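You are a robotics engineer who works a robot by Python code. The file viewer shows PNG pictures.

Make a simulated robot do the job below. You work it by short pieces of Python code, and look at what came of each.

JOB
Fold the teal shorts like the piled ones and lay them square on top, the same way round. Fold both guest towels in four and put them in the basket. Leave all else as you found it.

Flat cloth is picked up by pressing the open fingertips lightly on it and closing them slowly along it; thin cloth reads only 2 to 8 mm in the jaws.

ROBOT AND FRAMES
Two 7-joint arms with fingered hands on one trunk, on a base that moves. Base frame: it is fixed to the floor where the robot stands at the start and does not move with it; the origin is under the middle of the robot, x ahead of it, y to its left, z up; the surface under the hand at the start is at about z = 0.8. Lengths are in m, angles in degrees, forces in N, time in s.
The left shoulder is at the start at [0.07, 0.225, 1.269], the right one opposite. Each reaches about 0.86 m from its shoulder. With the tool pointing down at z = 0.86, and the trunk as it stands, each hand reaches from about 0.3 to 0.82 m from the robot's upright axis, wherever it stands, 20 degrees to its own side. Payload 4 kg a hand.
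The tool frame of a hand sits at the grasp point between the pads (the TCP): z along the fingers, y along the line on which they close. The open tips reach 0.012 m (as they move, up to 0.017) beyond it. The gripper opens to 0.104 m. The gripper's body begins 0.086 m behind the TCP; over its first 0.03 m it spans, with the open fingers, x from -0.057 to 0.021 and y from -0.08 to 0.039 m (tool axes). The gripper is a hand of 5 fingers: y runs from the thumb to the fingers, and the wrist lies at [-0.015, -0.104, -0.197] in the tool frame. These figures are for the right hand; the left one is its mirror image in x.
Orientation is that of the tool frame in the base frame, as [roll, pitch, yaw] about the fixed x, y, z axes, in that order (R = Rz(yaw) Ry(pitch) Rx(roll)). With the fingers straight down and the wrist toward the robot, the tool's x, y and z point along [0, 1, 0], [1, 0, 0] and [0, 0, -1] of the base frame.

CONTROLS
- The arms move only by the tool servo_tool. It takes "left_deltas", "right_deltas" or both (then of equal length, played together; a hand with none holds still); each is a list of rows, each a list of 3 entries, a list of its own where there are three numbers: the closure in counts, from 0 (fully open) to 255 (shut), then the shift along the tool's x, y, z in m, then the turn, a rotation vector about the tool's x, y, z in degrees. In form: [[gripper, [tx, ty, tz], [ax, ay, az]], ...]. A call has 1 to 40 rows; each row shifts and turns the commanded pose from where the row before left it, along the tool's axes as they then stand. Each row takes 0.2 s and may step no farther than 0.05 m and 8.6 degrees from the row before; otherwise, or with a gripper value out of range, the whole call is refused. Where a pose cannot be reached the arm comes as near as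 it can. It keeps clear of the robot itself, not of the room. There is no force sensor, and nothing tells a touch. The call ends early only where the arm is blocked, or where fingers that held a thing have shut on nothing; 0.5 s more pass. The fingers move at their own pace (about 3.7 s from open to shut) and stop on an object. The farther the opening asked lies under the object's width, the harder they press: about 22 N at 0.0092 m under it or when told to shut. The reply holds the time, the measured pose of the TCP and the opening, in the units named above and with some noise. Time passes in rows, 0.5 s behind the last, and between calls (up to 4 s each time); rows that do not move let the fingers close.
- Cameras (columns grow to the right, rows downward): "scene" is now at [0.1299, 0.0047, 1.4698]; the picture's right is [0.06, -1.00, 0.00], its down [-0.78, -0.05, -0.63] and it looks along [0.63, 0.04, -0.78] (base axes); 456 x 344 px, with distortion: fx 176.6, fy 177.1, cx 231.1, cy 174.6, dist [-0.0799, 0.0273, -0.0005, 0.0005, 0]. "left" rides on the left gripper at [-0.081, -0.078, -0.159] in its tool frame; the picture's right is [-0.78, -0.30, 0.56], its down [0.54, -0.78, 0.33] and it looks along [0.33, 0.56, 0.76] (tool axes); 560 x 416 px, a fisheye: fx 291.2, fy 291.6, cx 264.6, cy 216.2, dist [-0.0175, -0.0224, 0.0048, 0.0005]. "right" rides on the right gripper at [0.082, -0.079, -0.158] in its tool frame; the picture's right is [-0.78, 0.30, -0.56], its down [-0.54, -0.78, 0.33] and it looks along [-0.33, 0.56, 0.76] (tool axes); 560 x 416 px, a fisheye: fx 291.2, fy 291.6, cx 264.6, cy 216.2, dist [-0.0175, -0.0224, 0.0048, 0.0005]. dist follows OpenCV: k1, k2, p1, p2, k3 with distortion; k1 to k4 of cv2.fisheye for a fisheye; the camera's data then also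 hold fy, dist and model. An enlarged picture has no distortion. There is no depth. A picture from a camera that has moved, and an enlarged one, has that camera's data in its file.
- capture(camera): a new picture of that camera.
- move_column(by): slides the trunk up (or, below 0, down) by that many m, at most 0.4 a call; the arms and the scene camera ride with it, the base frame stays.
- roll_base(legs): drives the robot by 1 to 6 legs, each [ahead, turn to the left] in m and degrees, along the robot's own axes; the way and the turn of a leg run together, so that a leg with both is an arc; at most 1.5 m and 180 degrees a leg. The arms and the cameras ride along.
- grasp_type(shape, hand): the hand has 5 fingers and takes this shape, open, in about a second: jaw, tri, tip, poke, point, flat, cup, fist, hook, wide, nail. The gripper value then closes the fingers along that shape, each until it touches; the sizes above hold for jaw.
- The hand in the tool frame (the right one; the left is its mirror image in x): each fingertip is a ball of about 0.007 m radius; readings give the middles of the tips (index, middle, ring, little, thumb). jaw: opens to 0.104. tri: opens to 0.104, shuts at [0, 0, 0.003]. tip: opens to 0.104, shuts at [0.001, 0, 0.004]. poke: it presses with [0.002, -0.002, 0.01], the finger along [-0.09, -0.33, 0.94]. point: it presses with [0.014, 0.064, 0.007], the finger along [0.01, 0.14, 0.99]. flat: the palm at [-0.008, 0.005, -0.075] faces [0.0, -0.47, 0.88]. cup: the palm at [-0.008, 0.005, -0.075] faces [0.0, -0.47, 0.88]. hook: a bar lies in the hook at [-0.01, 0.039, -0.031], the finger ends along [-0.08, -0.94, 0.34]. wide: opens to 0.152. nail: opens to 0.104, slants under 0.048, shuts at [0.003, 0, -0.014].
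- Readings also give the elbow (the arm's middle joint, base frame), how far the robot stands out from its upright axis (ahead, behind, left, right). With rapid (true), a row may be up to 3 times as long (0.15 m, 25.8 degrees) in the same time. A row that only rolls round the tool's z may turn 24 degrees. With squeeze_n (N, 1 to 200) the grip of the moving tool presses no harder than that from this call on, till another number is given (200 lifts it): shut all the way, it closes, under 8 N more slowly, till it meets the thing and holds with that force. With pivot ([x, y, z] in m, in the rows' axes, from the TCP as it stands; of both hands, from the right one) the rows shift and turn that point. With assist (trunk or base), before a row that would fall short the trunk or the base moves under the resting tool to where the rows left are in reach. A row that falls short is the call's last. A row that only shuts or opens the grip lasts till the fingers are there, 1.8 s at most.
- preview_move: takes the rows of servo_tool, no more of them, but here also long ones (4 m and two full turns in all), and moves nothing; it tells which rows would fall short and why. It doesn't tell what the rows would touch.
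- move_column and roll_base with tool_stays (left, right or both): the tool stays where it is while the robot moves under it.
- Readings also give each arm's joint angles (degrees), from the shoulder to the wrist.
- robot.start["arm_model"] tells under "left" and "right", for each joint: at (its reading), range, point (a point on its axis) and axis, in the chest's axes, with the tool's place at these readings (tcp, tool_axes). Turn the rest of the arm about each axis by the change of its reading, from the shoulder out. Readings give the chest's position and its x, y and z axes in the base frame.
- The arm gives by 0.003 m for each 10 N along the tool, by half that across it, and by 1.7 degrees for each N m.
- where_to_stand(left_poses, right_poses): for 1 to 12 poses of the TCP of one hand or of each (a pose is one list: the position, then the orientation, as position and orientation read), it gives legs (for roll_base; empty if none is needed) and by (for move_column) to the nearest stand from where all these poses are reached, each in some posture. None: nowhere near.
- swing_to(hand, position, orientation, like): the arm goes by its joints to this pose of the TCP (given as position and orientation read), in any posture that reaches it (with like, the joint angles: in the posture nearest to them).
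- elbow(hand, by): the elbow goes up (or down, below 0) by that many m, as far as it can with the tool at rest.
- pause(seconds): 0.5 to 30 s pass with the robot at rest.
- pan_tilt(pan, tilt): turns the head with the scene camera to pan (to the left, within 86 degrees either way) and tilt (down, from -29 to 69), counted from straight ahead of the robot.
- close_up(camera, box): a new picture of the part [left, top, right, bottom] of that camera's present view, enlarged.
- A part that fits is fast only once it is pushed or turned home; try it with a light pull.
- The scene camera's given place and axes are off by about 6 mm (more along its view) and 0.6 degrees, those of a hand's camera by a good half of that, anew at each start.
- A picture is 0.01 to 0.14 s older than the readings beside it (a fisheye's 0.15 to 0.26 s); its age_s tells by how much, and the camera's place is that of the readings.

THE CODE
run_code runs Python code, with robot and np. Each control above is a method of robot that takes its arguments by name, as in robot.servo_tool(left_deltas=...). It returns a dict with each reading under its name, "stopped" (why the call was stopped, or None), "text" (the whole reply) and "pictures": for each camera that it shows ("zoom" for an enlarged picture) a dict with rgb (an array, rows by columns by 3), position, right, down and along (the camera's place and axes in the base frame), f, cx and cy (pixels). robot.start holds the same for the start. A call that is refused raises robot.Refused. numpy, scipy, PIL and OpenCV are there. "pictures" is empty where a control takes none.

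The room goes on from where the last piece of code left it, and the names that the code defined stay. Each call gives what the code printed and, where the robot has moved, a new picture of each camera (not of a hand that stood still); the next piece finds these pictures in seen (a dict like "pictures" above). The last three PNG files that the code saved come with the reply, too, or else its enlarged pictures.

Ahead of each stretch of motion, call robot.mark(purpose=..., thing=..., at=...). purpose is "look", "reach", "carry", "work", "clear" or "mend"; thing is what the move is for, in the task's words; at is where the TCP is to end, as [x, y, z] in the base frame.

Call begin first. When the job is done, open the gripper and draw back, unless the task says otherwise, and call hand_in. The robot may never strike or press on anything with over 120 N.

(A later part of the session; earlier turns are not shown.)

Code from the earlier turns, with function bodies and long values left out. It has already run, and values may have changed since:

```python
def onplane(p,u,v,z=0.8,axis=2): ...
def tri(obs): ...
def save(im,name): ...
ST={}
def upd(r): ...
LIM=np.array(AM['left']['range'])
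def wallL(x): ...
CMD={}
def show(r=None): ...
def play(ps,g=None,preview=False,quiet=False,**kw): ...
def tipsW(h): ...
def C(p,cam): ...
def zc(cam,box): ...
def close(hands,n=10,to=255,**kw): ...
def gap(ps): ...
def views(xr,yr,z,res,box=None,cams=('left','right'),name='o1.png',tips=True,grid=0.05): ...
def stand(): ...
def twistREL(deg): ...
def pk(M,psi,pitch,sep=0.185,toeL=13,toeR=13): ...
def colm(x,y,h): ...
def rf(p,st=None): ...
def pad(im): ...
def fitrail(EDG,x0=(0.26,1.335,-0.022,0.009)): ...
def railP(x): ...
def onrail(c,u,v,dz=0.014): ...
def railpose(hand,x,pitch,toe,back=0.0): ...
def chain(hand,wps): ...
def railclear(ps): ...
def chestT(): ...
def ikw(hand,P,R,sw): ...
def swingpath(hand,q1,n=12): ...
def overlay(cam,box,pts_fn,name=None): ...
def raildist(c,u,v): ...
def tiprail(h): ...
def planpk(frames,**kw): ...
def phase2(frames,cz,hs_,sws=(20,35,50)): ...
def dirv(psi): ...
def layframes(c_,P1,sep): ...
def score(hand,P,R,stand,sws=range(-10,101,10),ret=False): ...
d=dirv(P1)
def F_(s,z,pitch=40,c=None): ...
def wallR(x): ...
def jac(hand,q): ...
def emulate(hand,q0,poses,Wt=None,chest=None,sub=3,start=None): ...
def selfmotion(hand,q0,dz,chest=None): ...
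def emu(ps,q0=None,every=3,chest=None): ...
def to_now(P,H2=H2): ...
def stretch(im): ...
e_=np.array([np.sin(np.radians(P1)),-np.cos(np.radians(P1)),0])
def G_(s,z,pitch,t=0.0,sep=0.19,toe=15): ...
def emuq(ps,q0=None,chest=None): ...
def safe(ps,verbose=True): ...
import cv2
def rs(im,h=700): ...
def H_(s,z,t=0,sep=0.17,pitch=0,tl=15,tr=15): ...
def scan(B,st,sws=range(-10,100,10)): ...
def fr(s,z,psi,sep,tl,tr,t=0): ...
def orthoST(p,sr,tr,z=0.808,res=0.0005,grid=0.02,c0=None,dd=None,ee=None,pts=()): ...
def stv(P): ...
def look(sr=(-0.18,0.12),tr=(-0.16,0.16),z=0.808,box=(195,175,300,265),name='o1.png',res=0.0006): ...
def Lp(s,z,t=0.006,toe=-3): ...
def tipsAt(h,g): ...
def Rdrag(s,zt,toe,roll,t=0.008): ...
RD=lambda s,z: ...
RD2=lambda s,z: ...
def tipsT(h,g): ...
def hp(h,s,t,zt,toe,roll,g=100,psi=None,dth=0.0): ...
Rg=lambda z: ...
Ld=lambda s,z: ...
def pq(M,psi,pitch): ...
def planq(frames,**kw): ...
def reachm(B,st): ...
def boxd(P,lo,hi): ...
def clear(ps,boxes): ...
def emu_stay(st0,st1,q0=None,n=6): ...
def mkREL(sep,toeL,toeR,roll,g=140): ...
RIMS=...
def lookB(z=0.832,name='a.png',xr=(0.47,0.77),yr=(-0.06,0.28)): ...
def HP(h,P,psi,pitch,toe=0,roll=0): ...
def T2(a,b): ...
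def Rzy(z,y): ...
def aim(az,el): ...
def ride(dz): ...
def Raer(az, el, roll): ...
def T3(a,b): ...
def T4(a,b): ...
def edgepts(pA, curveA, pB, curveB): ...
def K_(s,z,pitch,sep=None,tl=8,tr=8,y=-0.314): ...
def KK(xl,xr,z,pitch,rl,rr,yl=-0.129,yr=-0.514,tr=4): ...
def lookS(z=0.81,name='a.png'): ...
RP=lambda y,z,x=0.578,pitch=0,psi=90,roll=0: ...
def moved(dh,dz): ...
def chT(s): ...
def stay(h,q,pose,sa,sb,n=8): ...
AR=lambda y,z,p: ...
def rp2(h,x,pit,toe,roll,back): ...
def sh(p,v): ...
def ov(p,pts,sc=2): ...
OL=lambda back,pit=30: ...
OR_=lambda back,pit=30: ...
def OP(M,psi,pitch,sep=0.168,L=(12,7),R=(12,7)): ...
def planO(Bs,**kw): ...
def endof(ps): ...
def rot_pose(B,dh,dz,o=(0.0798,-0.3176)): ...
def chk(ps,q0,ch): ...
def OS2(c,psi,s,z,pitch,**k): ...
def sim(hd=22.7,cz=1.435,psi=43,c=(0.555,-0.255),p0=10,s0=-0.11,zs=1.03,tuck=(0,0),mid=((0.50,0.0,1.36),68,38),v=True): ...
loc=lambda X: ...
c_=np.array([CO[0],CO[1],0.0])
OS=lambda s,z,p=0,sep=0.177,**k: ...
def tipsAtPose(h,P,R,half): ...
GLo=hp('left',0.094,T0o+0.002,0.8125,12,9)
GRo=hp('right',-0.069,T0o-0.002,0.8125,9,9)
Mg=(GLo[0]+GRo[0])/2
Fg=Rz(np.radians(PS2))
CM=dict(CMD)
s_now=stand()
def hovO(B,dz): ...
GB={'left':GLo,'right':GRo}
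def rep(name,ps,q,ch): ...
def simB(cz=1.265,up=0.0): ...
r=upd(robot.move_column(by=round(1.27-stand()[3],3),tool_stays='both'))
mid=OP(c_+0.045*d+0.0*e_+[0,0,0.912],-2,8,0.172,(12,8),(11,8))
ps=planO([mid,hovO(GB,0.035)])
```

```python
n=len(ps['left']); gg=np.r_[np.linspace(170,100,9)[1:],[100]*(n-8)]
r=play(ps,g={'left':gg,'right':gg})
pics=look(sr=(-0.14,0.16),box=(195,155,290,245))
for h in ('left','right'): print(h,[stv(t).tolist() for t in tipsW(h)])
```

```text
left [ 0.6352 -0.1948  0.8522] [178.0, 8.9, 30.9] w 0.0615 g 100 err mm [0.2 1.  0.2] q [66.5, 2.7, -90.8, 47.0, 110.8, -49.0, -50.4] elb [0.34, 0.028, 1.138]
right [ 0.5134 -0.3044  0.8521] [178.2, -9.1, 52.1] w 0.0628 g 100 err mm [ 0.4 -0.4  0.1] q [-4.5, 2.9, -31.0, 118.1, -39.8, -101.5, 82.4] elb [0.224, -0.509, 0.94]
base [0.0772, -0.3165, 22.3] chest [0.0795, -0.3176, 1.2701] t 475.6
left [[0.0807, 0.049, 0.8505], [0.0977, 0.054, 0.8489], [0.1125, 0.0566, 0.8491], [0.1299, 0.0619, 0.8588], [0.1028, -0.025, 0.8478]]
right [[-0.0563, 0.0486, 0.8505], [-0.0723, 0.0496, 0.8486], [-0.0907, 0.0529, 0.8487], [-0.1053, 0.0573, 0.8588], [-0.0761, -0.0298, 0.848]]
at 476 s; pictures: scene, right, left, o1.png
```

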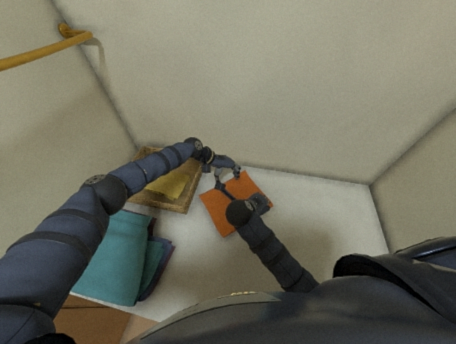

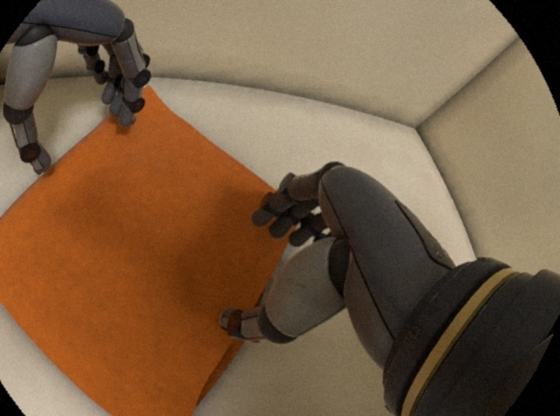

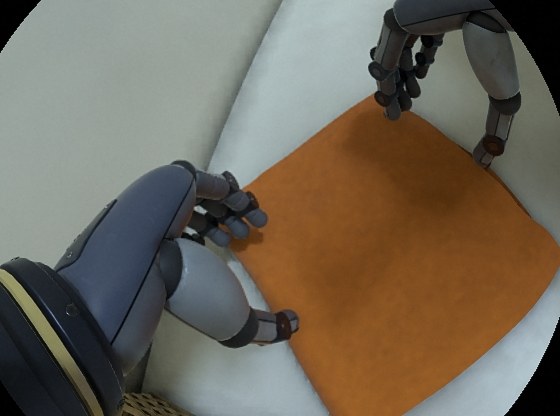

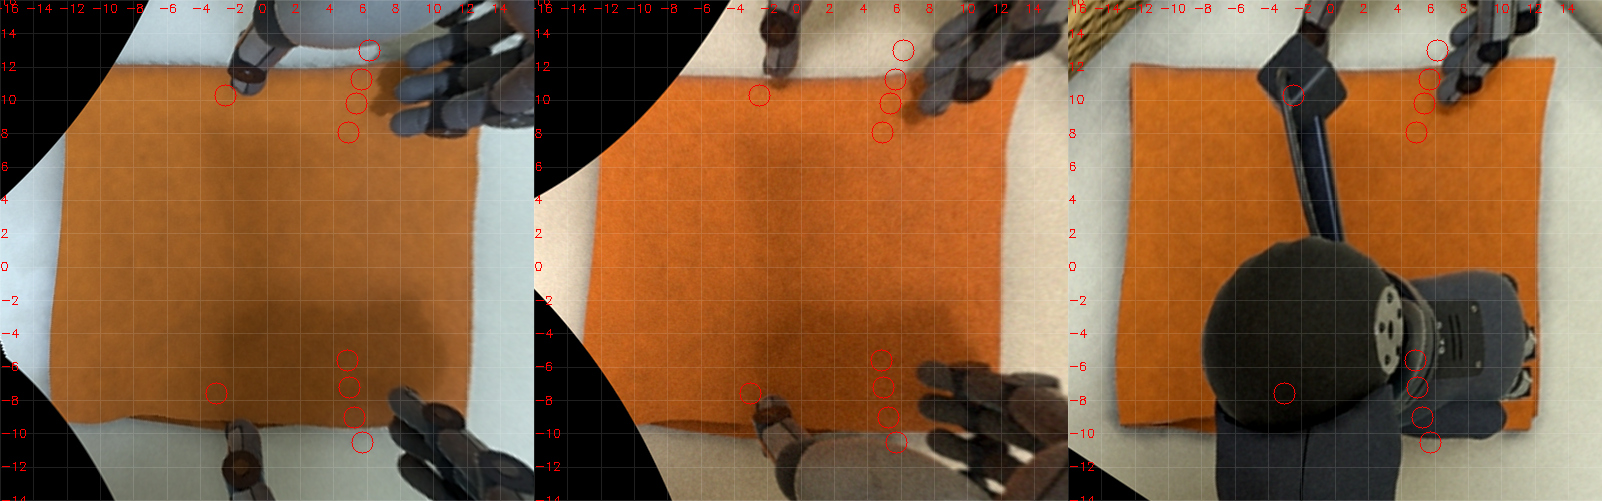

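```python
GLo=hp('left',0.089,0.015,0.8125,12,9); GRo=hp('right',-0.064,0.0078,0.8125,9,9); GB={'left':GLo,'right':GRo}
Mg=(GLo[0]+GRo[0])/2
REL={h:(Fg.T@(p[0]-Mg),Fg.T@p[1]) for h,p in GB.items()}
ps=planO([GB],n=5)
if safe(ps):
    r=play(ps)
    for h in ('left','right'): print(h,[stv(t).tolist() for t in tipsW(h)])
    if not r['stopped']:
        robot.mark(purpose='work',thing='orange guest towel',at=GRo[0].round(3).tolist())
        r=close(('left','right'),14)
        for h in ('left','right'): print(h,[stv(t).tolist() for t in tipsW(h)])
pics=look(sr=(-0.14,0.16),box=(195,155,290,245))
```

```text
left elbow clearance to centre 0.3 end [0.339 0.007 1.12 ] [ 63.  -1. -90.  40. 111. -48. -56.]
right elbow clearance to centre 0.12 end [ 0.22  -0.511  0.94 ] [ -5.   3. -31. 112. -39. -96.  87.]
left [ 0.6323 -0.1997  0.8187] [178.0, 8.8, 31.0] w 0.0615 g 100 err mm [-0.   0.6  1.7] q [62.7, -0.3, -89.4, 40.6, 110.5, -48.4, -55.3] elb [0.338, 0.008, 1.119]
right [ 0.5162 -0.2995  0.8182] [178.1, -9.2, 52.1] w 0.0628 g 100 err mm [ 0.7 -0.1  1.2] q [-5.4, 2.8, -30.7, 112.2, -39.7, -96.0, 86.3] elb [0.219, -0.51, 0.94]
base [0.0772, -0.3165, 22.3] chest [0.0788, -0.3179, 1.2704] t 477.1
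left [[0.0753, 0.0507, 0.817], [0.0923, 0.0556, 0.8154], [0.1071, 0.0582, 0.8157], [0.1245, 0.0634, 0.8254], [0.0972, -0.0254, 0.8138]]
right [[-0.0509, 0.047, 0.8166], [-0.0682, 0.0491, 0.8138], [-0.0853, 0.0512, 0.8148], [-0.0999, 0.0556, 0.8249], [-0.0707, -0.0315, 0.814]]
left [ 0.6319 -0.2015  0.8192] [177.8, 8.9, 30.9] w 0.0145 g 255 err mm [-0.4 -1.2  2.2] q [62.6, -0.2, -89.3, 40.9, 110.5, -48.3, -55.3] elb [0.338, 0.009, 1.119]
right [ 0.517  -0.2996  0.8181] [178.0, -9.2, 52.2] w 0.0124 g 255 err mm [ 1.5 -0.2  1.1] q [-5.4, 2.8, -30.7, 112.1, -39.8, -95.9, 86.3] elb [0.219, -0.51, 0.94]
base [0.0772, -0.3165, 22.3] chest [0.0791, -0.3182, 1.2702] t 482.3
left [[0.0781, 0.0286, 0.8168], [0.0946, 0.0336, 0.8142], [0.1119, 0.0346, 0.814], [0.1283, 0.0359, 0.8253], [0.087, 0.0102, 0.8198]]
right [[-0.0549, 0.0225, 0.816], [-0.0712, 0.0246, 0.8136], [-0.0885, 0.0255, 0.8141], [-0.1051, 0.0275, 0.8225], [-0.0628, 0.0045, 0.8176]]
at 482 s; pictures: scene, right, left, o1.png
```

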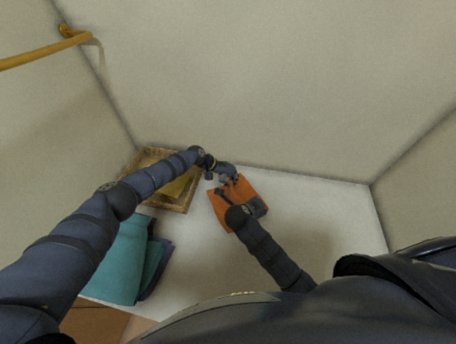

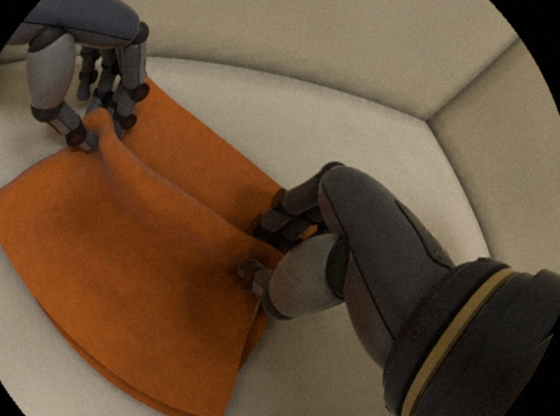

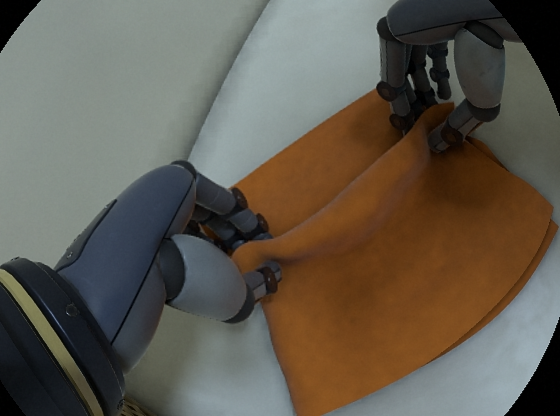

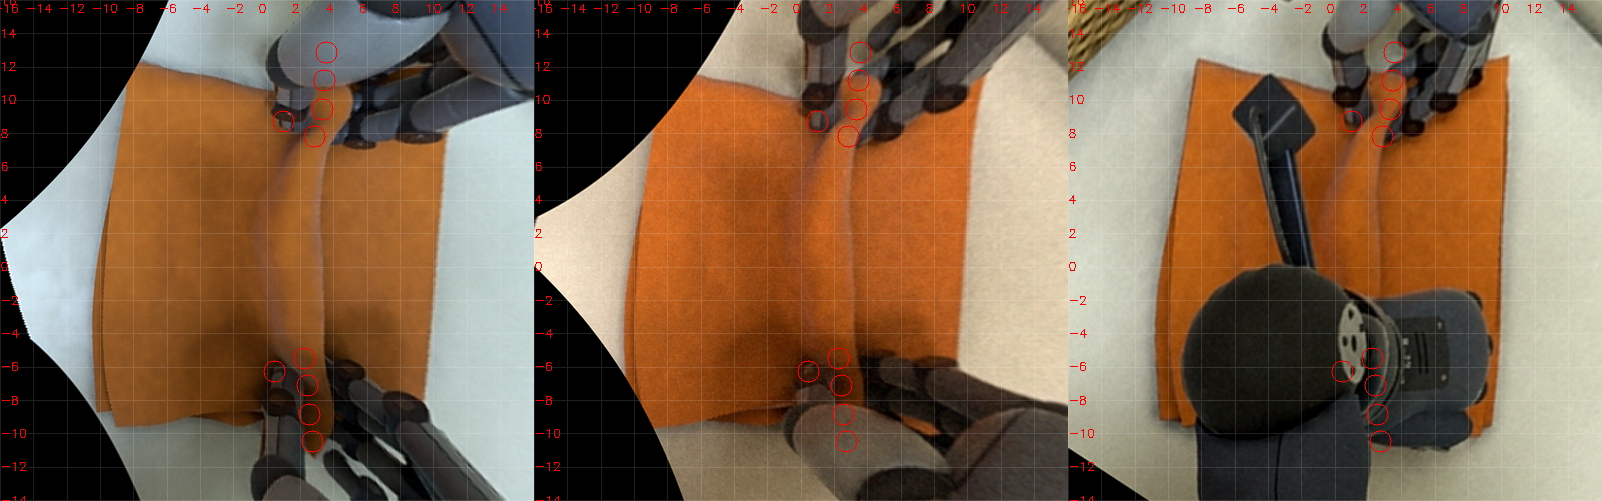

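```python
REL0=dict(REL); REL={h:(p+[0,0.004 if h=='left' else -0.004,0],R) for h,(p,R) in REL0.items()}
fr=[(Mg+[0.0,0,0.085],-43,6),((0.605,-0.17,0.99),-22,20),((0.635,-0.02,1.005),-8,28),((0.66,0.104,0.985),-6,32)]
ps=planq(fr,v=0.035); print(len(ps['left'])); ok=safe(ps); o=emuq(ps); print(o['right'][0][::3].round(0))
print(ok)
```

```text
19
left elbow clearance to centre 0.147 end [0.2   0.182 1.135] [ 57.  38. -56.  54. 127. -36. -70.]
right elbow clearance to centre 0.12 end [ 0.377 -0.314  1.04 ] [ 40. -18. -50.  65. -45. -75.  74.]
[[  -5.    3.  -31.  115.  -41.  -98.   84.]
 [  -2.    3.  -35.  123.  -45. -106.   75.]
 [   7.    5.  -39.  127.  -45. -107.   63.]
 [  16.    4.  -42.  120.  -42.  -99.   58.]
 [  25.   -2.  -46.  104.  -41.  -90.   59.]
 [  33.  -10.  -49.   84.  -43.  -82.   65.]
 [  40.  -18.  -50.   65.  -45.  -75.   74.]]
True
at 482 s; pictures: scene
```

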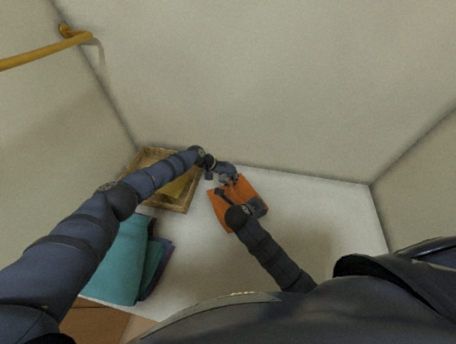

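```python
fr=[(Mg+[0.0,0,0.09],-43,6),((0.605,-0.18,0.998),-22,20),((0.635,-0.02,1.008),-8,28),((0.66,0.104,0.985),-6,32)]
ps=planq(fr,v=0.032)
robot.mark(purpose='carry',thing='orange guest towel',at=pq((0.57,0.112,0.862),-6,22)['right'][0].round(3).tolist())
if safe(ps): r=play(ps)
```

```text
left elbow clearance to centre 0.146 end [0.2   0.183 1.135] [ 57.  38. -57.  54. 127. -36. -70.]
right elbow clearance to centre 0.12 end [ 0.377 -0.314  1.04 ] [ 40. -18. -50.  65. -45. -75.  74.]
left [0.6706 0.1839 0.9865] [146.9, 1.5, 68.8] w 0.0086 g 255 err mm [-0.9  0.2 -0.4] q [57.7, 38.8, -57.5, 54.0, 128.4, -36.4, -71.0] elb [0.199, 0.184, 1.136]
right [0.6483 0.0262 0.9832] [146.6, -2.9, 96.3] w 0.0065 g 255 err mm [-0.2  1.9  0.1] q [54.8, -10.2, -74.2, 64.4, -20.7, -84.9, 88.6] elb [0.446, -0.327, 1.0889]
base [0.0772, -0.3165, 22.3] chest [0.0797, -0.3171, 1.2701] t 487.2
at 487 s; pictures: scene, right, left
```

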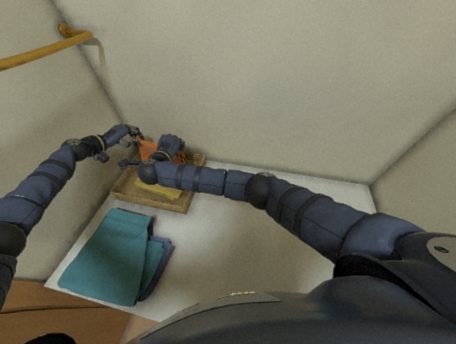

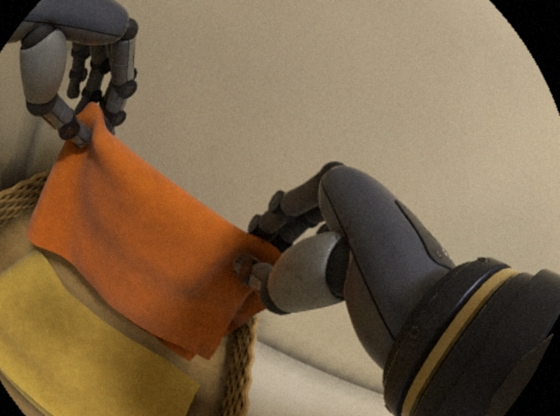

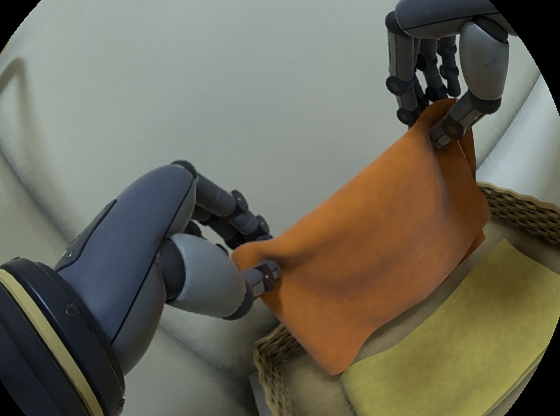

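```python
zl=C(zc('left',[270,116,560,416]),'left'); zr=C(zc('right',[0,126,290,416]),'right')
save(cv2.resize(stretch(zl['rgb']),None,fx=2,fy=2,interpolation=cv2.INTER_CUBIC),'a.png'); save(cv2.resize(stretch(zr['rgb']),None,fx=2,fy=2,interpolation=cv2.INTER_CUBIC),'b.png')
```

```text
at 488 s; pictures: a.png, b.png
```

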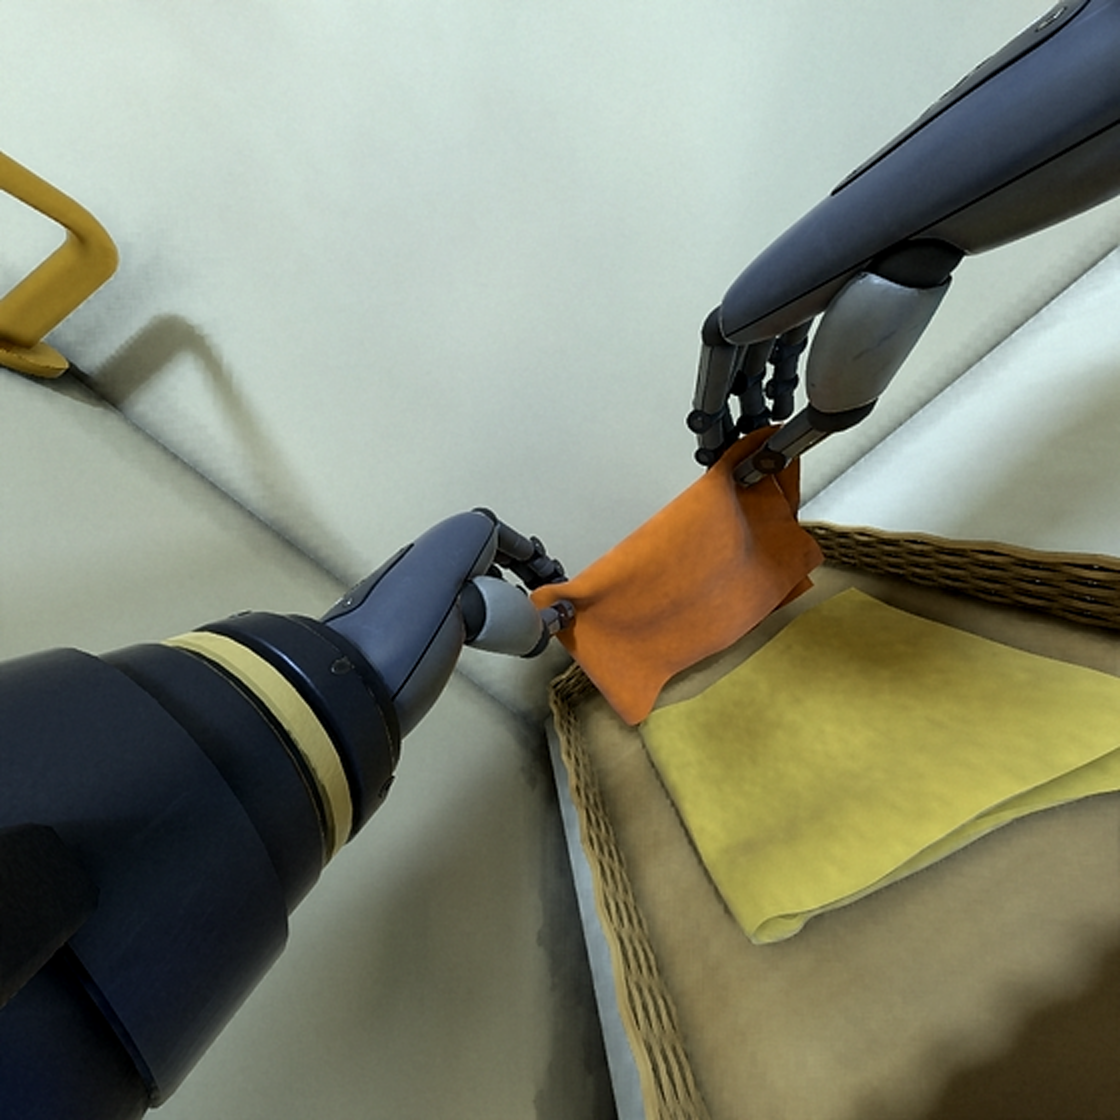

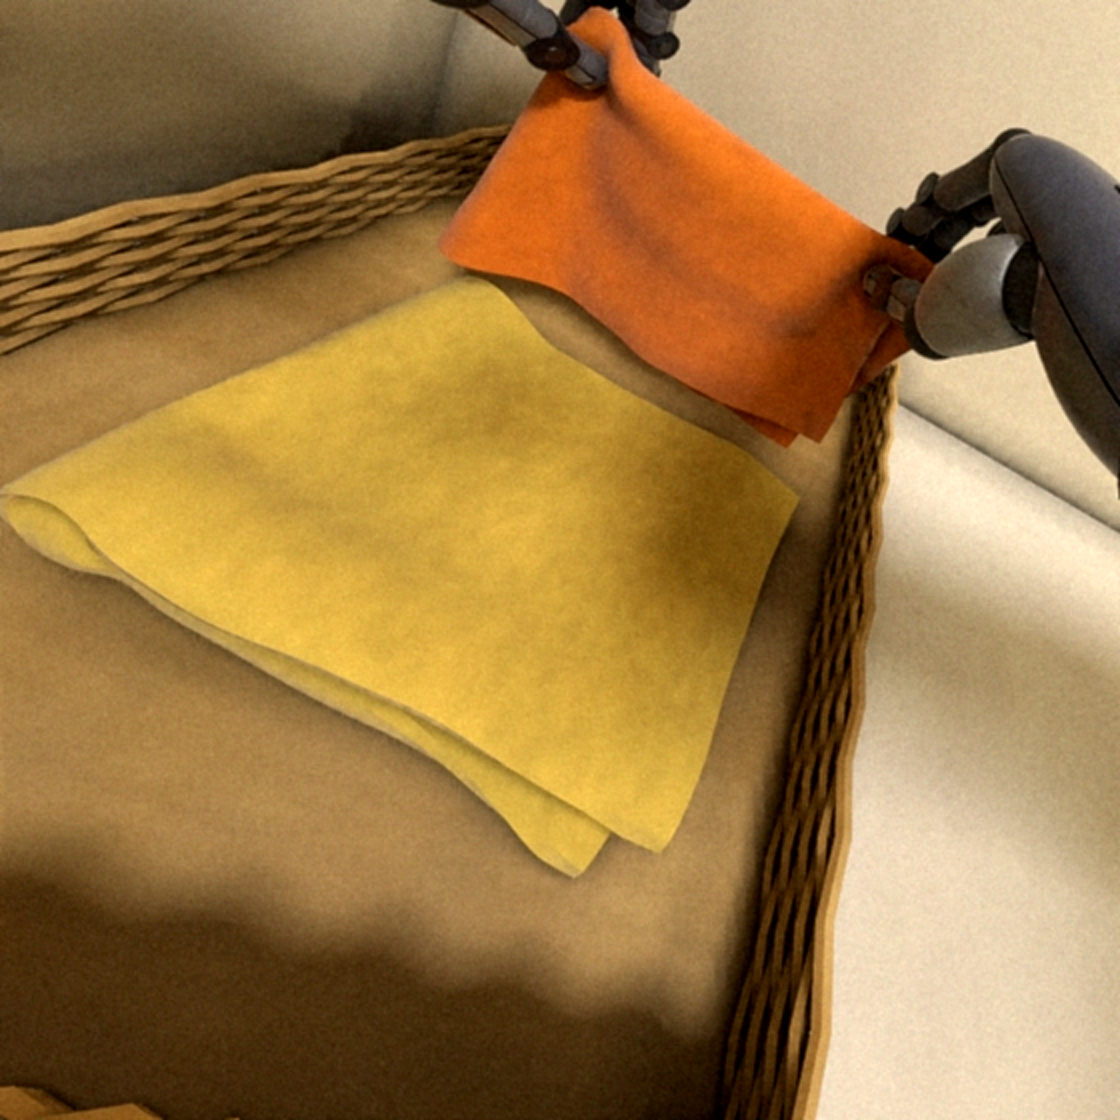

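```python
zl2=C(zc('left',[290,170,520,385]),'left')
save(cv2.resize(stretch(zl2['rgb']),None,fx=2,fy=2,interpolation=cv2.INTER_CUBIC),'a.png')
for nm,(a,b) in {'oL':((636,724),(441,249)),'oR':((823,559),(819,442)),'oR2':((813,584),(787,446)),'yFR':((853,588),(799,496)),'yFL':((646,714),(478,277)),'yNL':((752,938),(0,492))}.items():
    X,res=tri([(zl,a[0]/2,a[1]/2),(zr,b[0]/2,b[1]/2)]); print(nm,X.round(3),res)
cl=[(650,712),(668,680),(700,660),(740,638),(780,606)]
cr=[(441,252),(480,272),(540,286),(580,305),(640,358),(690,390),(750,410),(819,442)]
print(edgepts(zl,np.array(cl)/2,zr,np.array(cr)/2))
cl=[(690,698),(740,665),(790,625),(820,603)]
cr=[(478,277),(510,300),(550,345),(620,388),(700,430),(750,455),(799,496)]
print(edgepts(zl,np.array(cl)/2,zr,np.array(cr)/2))
print(onplane(zr,660/2,850/2,0.83).round(3),onplane(zr,575/2,877/2,0.818).round(3))
```

```text
oL [0.651 0.202 0.87 ] [0.0006 0.0006]
oR [ 0.652 -0.005  0.868] [0.0006 0.0006]
oR2 [0.658 0.004 0.843] [0.0003 0.0003]
yFR [ 0.649 -0.02   0.82 ] [0.0002 0.0002]
yFL [0.668 0.194 0.844] [0.001 0.001]
yNL [0.553 0.214 0.834] [0.0008 0.0008]
[[0.646 0.186 0.875 0.   ]
 [0.694 0.157 0.827 0.   ]
 [0.625 0.135 0.909 0.   ]
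 [0.58  0.125 0.963 0.   ]
 [0.639 0.056 0.878 0.   ]]
[[0.663 0.153 0.831 0.   ]
 [0.591 0.128 0.934 0.   ]
 [0.663 0.037 0.816 0.   ]
 [0.635 0.029 0.857 0.   ]]
[0.523 0.001 0.83 ] [0.518 0.021 0.818]
at 488 s; pictures: a.png
```

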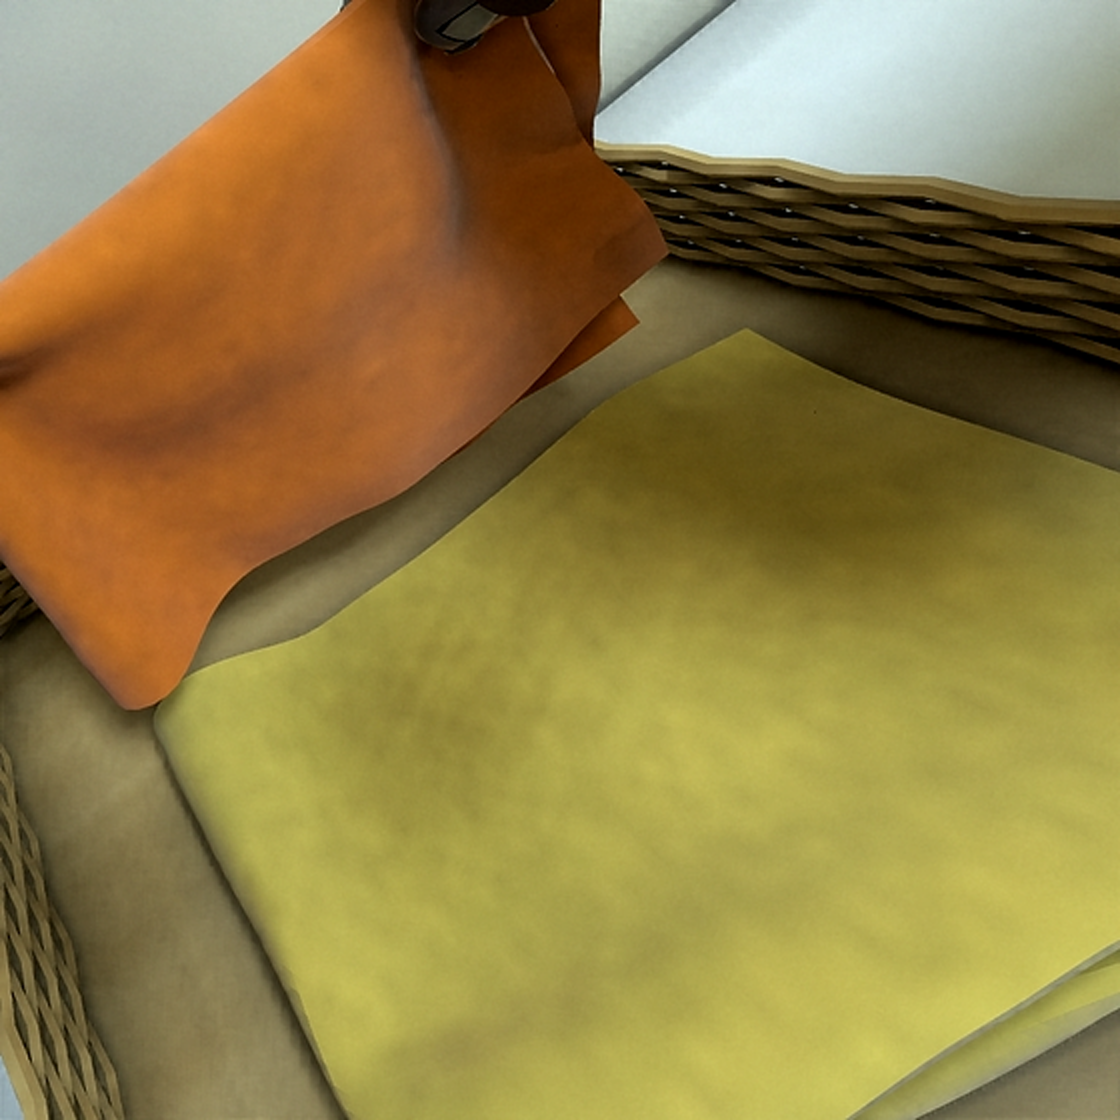

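```python
zr2=C(zc('right',[130,250,290,400]),'right')
save(cv2.resize(stretch(zr2['rgb']),None,fx=2,fy=2,interpolation=cv2.INTER_CUBIC),'a.png')
print(np.round(zl2['position'],3),np.round(zr['position'],3))
for nm,(a,b) in {'oL':((135,709),(441,249)),'oR':((668,254),(819,442)),'oR2':((640,322),(787,446)),'yFR':((746,328),(799,496))}.items():
    X,res=tri([(zl2,a[0]/2,a[1]/2),(zr,b[0]/2,b[1]/2)]); print(nm,X.round(3),res)
zs=C(zc('scene',[110,120,220,215]),'scene'); save(cv2.resize(stretch(zs['rgb']),None,fx=2,fy=2,interpolation=cv2.INTER_CUBIC),'b.png')
```

```text
[0.5   0.165 1.077] [0.484 0.081 1.079]
oL [0.659 0.207 0.861] [0. 0.]
oR [ 0.651 -0.006  0.867] [0.0001 0.0001]
oR2 [0.658 0.005 0.843] [0.0002 0.0002]
yFR [ 0.648 -0.019  0.822] [0.0003 0.0003]
at 488 s; pictures: a.png, b.png
```

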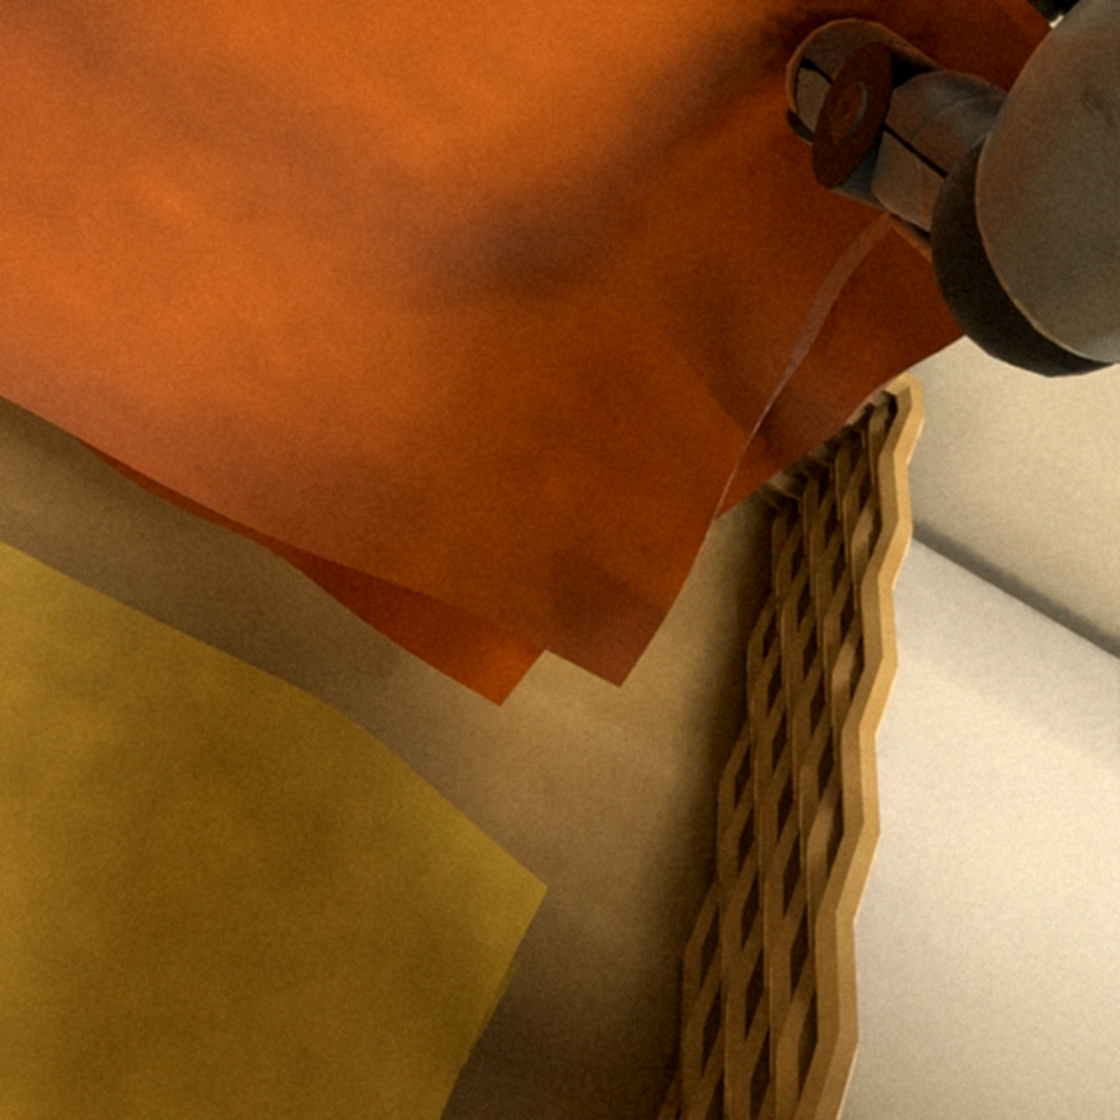

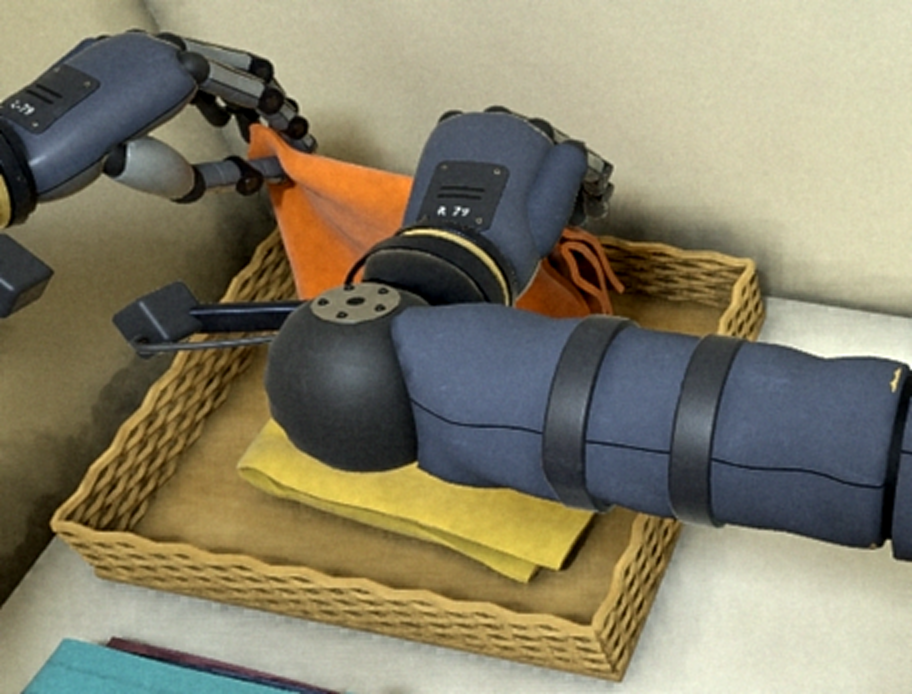

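```python
PS=-6.5
fr=[((0.670,0.103,0.977),PS,32),((0.658,0.104,0.955),PS,32),((0.630,0.106,0.925),PS,31),((0.600,0.108,0.895),PS,29)]
ps=planq(fr,n=10); print(clear(ps,RIMS))
if safe(ps): r=play(ps)
pics=views((0.47,0.77),(-0.06,0.28),0.838,0.00065,box=[110,130,220,225])
```

```text
{'left': array([0.119, 0.112, 0.101, 0.091, 0.082, 0.074, 0.067, 0.061, 0.057,
       0.055]), 'right': array([0.115, 0.108, 0.098, 0.089, 0.082, 0.075, 0.07 , 0.064, 0.055,
       0.049])}
left elbow clearance to centre 0.174 end [0.159 0.182 1.099] [ 46.  42. -54.  56. 132. -36. -80.]
right elbow clearance to centre 0.234 end [ 0.404 -0.32   1.054] [ 46. -14. -79.  59. -25. -84.  97.]
left [0.6113 0.1888 0.8963] [149.7, 2.0, 68.4] w 0.0076 g 255 err mm [-0.9  1.2 -0.4] q [45.2, 41.3, -51.8, 55.9, 130.7, -36.8, -80.3] elb [0.158, 0.18, 1.096]
right [0.5874 0.0299 0.8936] [149.2, -3.5, 95.9] w 0.0064 g 255 err mm [-0.4  1.5  0.3] q [51.7, -13.6, -88.3, 58.4, -15.7, -86.2, 103.0] elb [0.423, -0.315, 1.074]
base [0.0772, -0.3165, 22.3] chest [0.0794, -0.3173, 1.2692] t 490.4
at 490 s; pictures: scene, right, left, o1.png
```

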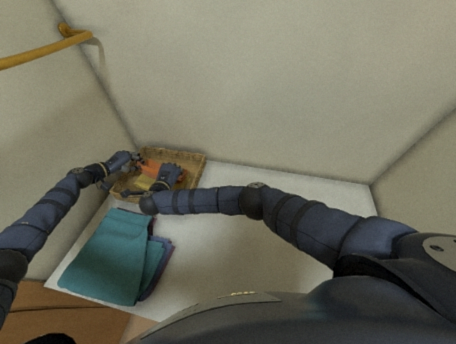

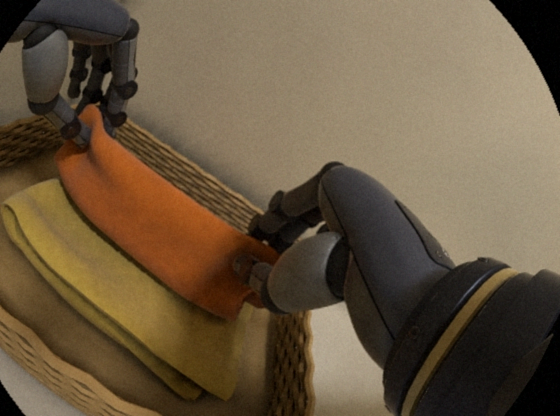

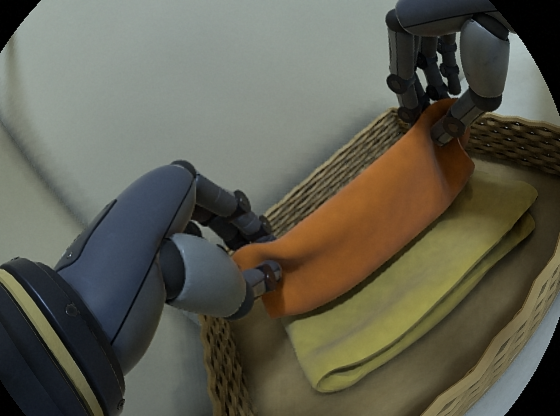

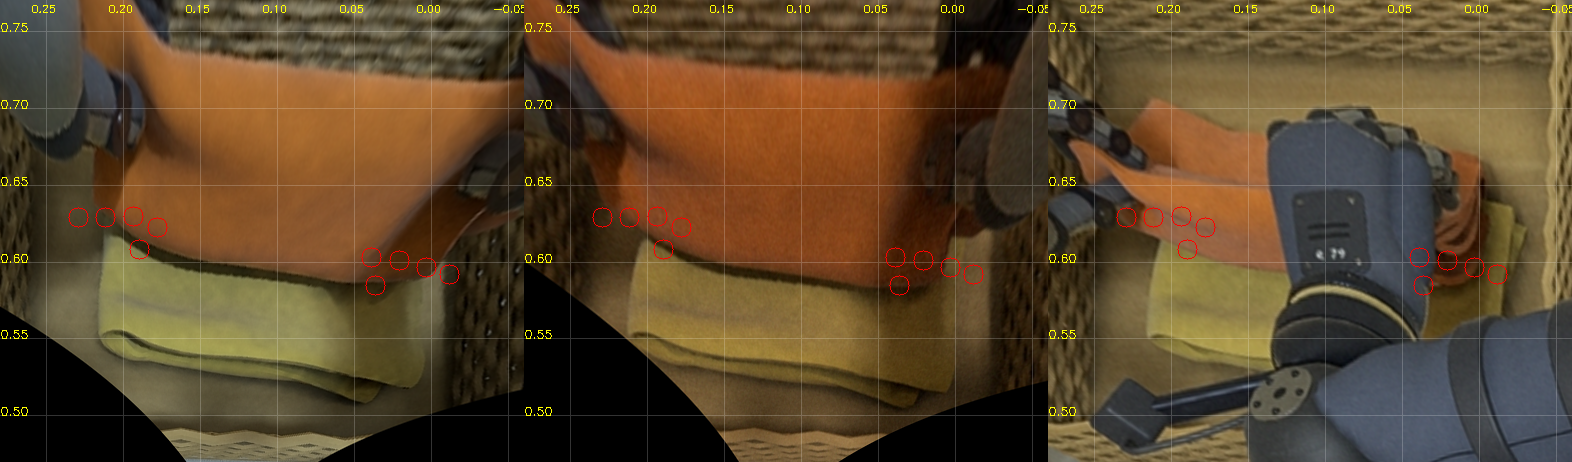

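```python
zs=C(zc('scene',[125,145,201,202]),'scene'); save(cv2.resize(stretch(zs['rgb']),None,fx=2,fy=2,interpolation=cv2.INTER_CUBIC),'b.png')
zr2=C(zc('right',[150,230,310,380]),'right'); save(cv2.resize(stretch(zr2['rgb']),None,fx=1.5,fy=1.5,interpolation=cv2.INTER_CUBIC),'a.png')
```

```text
at 490 s; pictures: b.png, a.png
```

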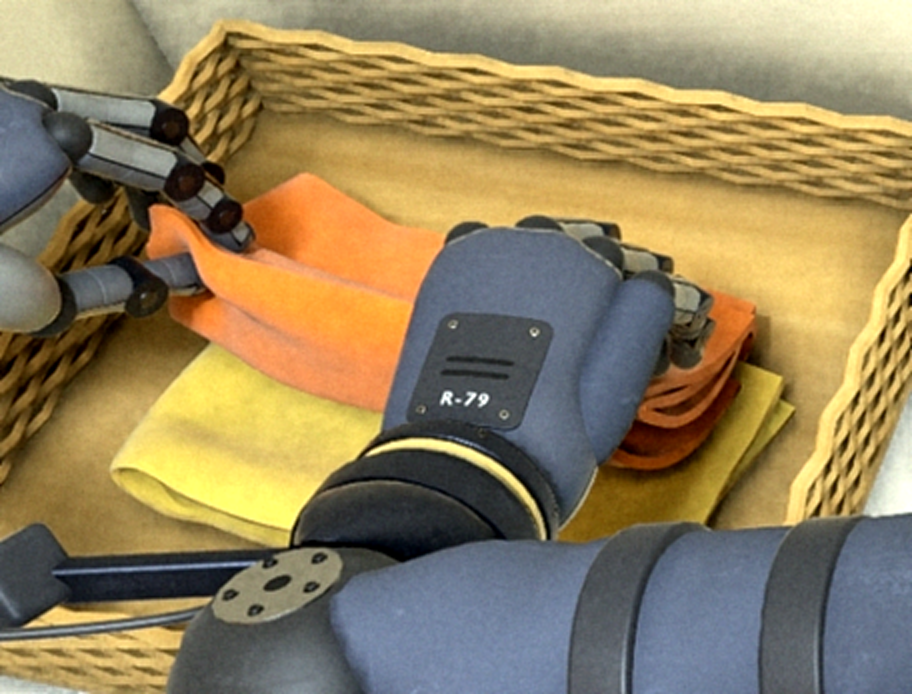

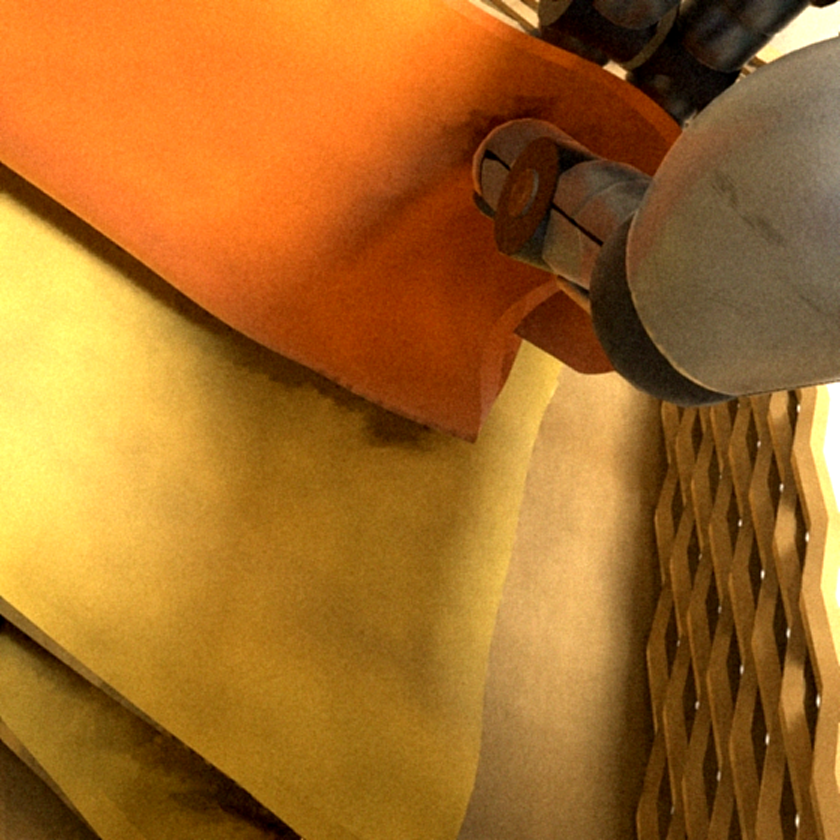

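```python
ps=planq([((0.580,0.110,0.876),PS,28),((0.561,0.112,0.864),PS,27)],n=5); print(clear(ps,RIMS))
CM=dict(CMD); CMD.update(endof(ps))
ps2=planq([((0.552,0.113,0.866),PS,27),((0.538,0.114,0.874),PS,27),((0.526,0.115,0.898),PS,27),((0.53,0.112,0.95),PS,27)],n=11,ts=[0.3,0.52,0.74,1]); print(clear(ps2,RIMS))
for i,half in zip(range(11),[0.014,0.017,0.02,0.023,0.026,0.026,0.026,0.026,0.026,0.026,0.026]):
    print(i,tipsAtPose('right',*ps2['right'][i],half)[[0,4]].round(3).tolist())
CMD.update(CM)
```

```text
{'left': array([0.052, 0.048, 0.041, 0.032, 0.026]), 'right': array([0.042, 0.031, 0.019, 0.009, 0.002])}
{'left': array([0.026, 0.025, 0.024, 0.02 , 0.014, 0.01 , 0.014, 0.028, 0.044,
       0.061, 0.074]), 'right': array([ 0.001, -0.   , -0.004, -0.008, -0.011, -0.005,  0.008,  0.022,
        0.039,  0.056,  0.069])}
0 [[0.561, 0.04, 0.866], [0.537, 0.032, 0.853]]
1 [[0.562, 0.04, 0.868], [0.532, 0.032, 0.852]]
2 [[0.562, 0.041, 0.87], [0.527, 0.032, 0.851]]
3 [[0.56, 0.041, 0.873], [0.52, 0.033, 0.851]]
4 [[0.555, 0.042, 0.878], [0.509, 0.033, 0.853]]
5 [[0.547, 0.042, 0.884], [0.502, 0.034, 0.86]]
6 [[0.54, 0.043, 0.896], [0.494, 0.034, 0.872]]
7 [[0.538, 0.043, 0.911], [0.492, 0.034, 0.887]]
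8 [[0.538, 0.042, 0.928], [0.493, 0.033, 0.904]]
9 [[0.54, 0.041, 0.945], [0.494, 0.032, 0.92]]
10 [[0.542, 0.04, 0.958], [0.496, 0.031, 0.933]]
at 490 s; pictures: none, as the robot has not moved
```

```python
ps=planq([((0.580,0.110,0.876),PS,25),((0.562,0.112,0.863),PS,20)],n=5); print(clear(ps,RIMS))
if safe(ps):
    r=play(ps,quiet=True)
    ps2=planq([((0.554,0.113,0.866),PS,19),((0.540,0.114,0.877),PS,18),((0.530,0.115,0.902),PS,18),((0.535,0.112,0.965),PS,22)],n=11,ts=[0.3,0.52,0.72,1]); print(clear(ps2,RIMS))
    robot.mark(purpose='clear',thing='orange guest towel',at=ps2['right'][-1][0].round(3).tolist())
    gg=[215,200,187,175,175,175,175,165,152,140,128]
    if safe(ps2) and not r['stopped']: r=play(ps2,g={'left':gg,'right':gg})
pics=views((0.47,0.77),(-0.06,0.28),0.848,0.00065,box=[110,130,220,225])
```

```text
{'left': array([0.052, 0.048, 0.045, 0.037, 0.032]), 'right': array([0.041, 0.03 , 0.019, 0.01 , 0.004])}
left elbow clearance to centre 0.164 end [0.143 0.193 1.108] [ 46.  45. -60.  59. 126. -36. -70.]
right elbow clearance to centre 0.241 end [ 0.409 -0.315  1.061] [ 48. -14. -86.  59. -11. -85. 103.]
{'left': array([0.031, 0.03 , 0.027, 0.024, 0.019, 0.019, 0.027, 0.042, 0.061,
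       0.079, 0.093]), 'right': array([ 0.003,  0.002, -0.   , -0.002, -0.002,  0.006,  0.021,  0.037,
        0.056,  0.074,  0.088])}
left elbow clearance to centre 0.129 end [0.093 0.229 1.166] [ 52.  60. -64.  79. 123. -33. -56.]
right elbow clearance to centre 0.244 end [ 0.431 -0.31   1.089] [  54.  -14.  -84.   75.   -8. -101.   97.]
left [0.5468 0.193  0.9663] [156.7, 3.9, 69.0] w 0.0504 g 128 err mm [-0.6  1.4 -0. ] q [51.5, 59.4, -62.2, 79.2, 122.2, -33.7, -55.0] elb [0.092, 0.228, 1.163]
right [0.5228 0.0326 0.9633] [156.5, -5.0, 95.4] w 0.0508 g 128 err mm [ 0.2  0.2 -0.4] q [57.0, -13.5, -86.1, 75.5, -4.6, -101.0, 99.0] elb [0.439, -0.309, 1.098]
base [0.0772, -0.3165, 22.3] chest [0.0795, -0.3177, 1.2693] t 494.6
at 495 s; pictures: scene, right, left, o1.png
```

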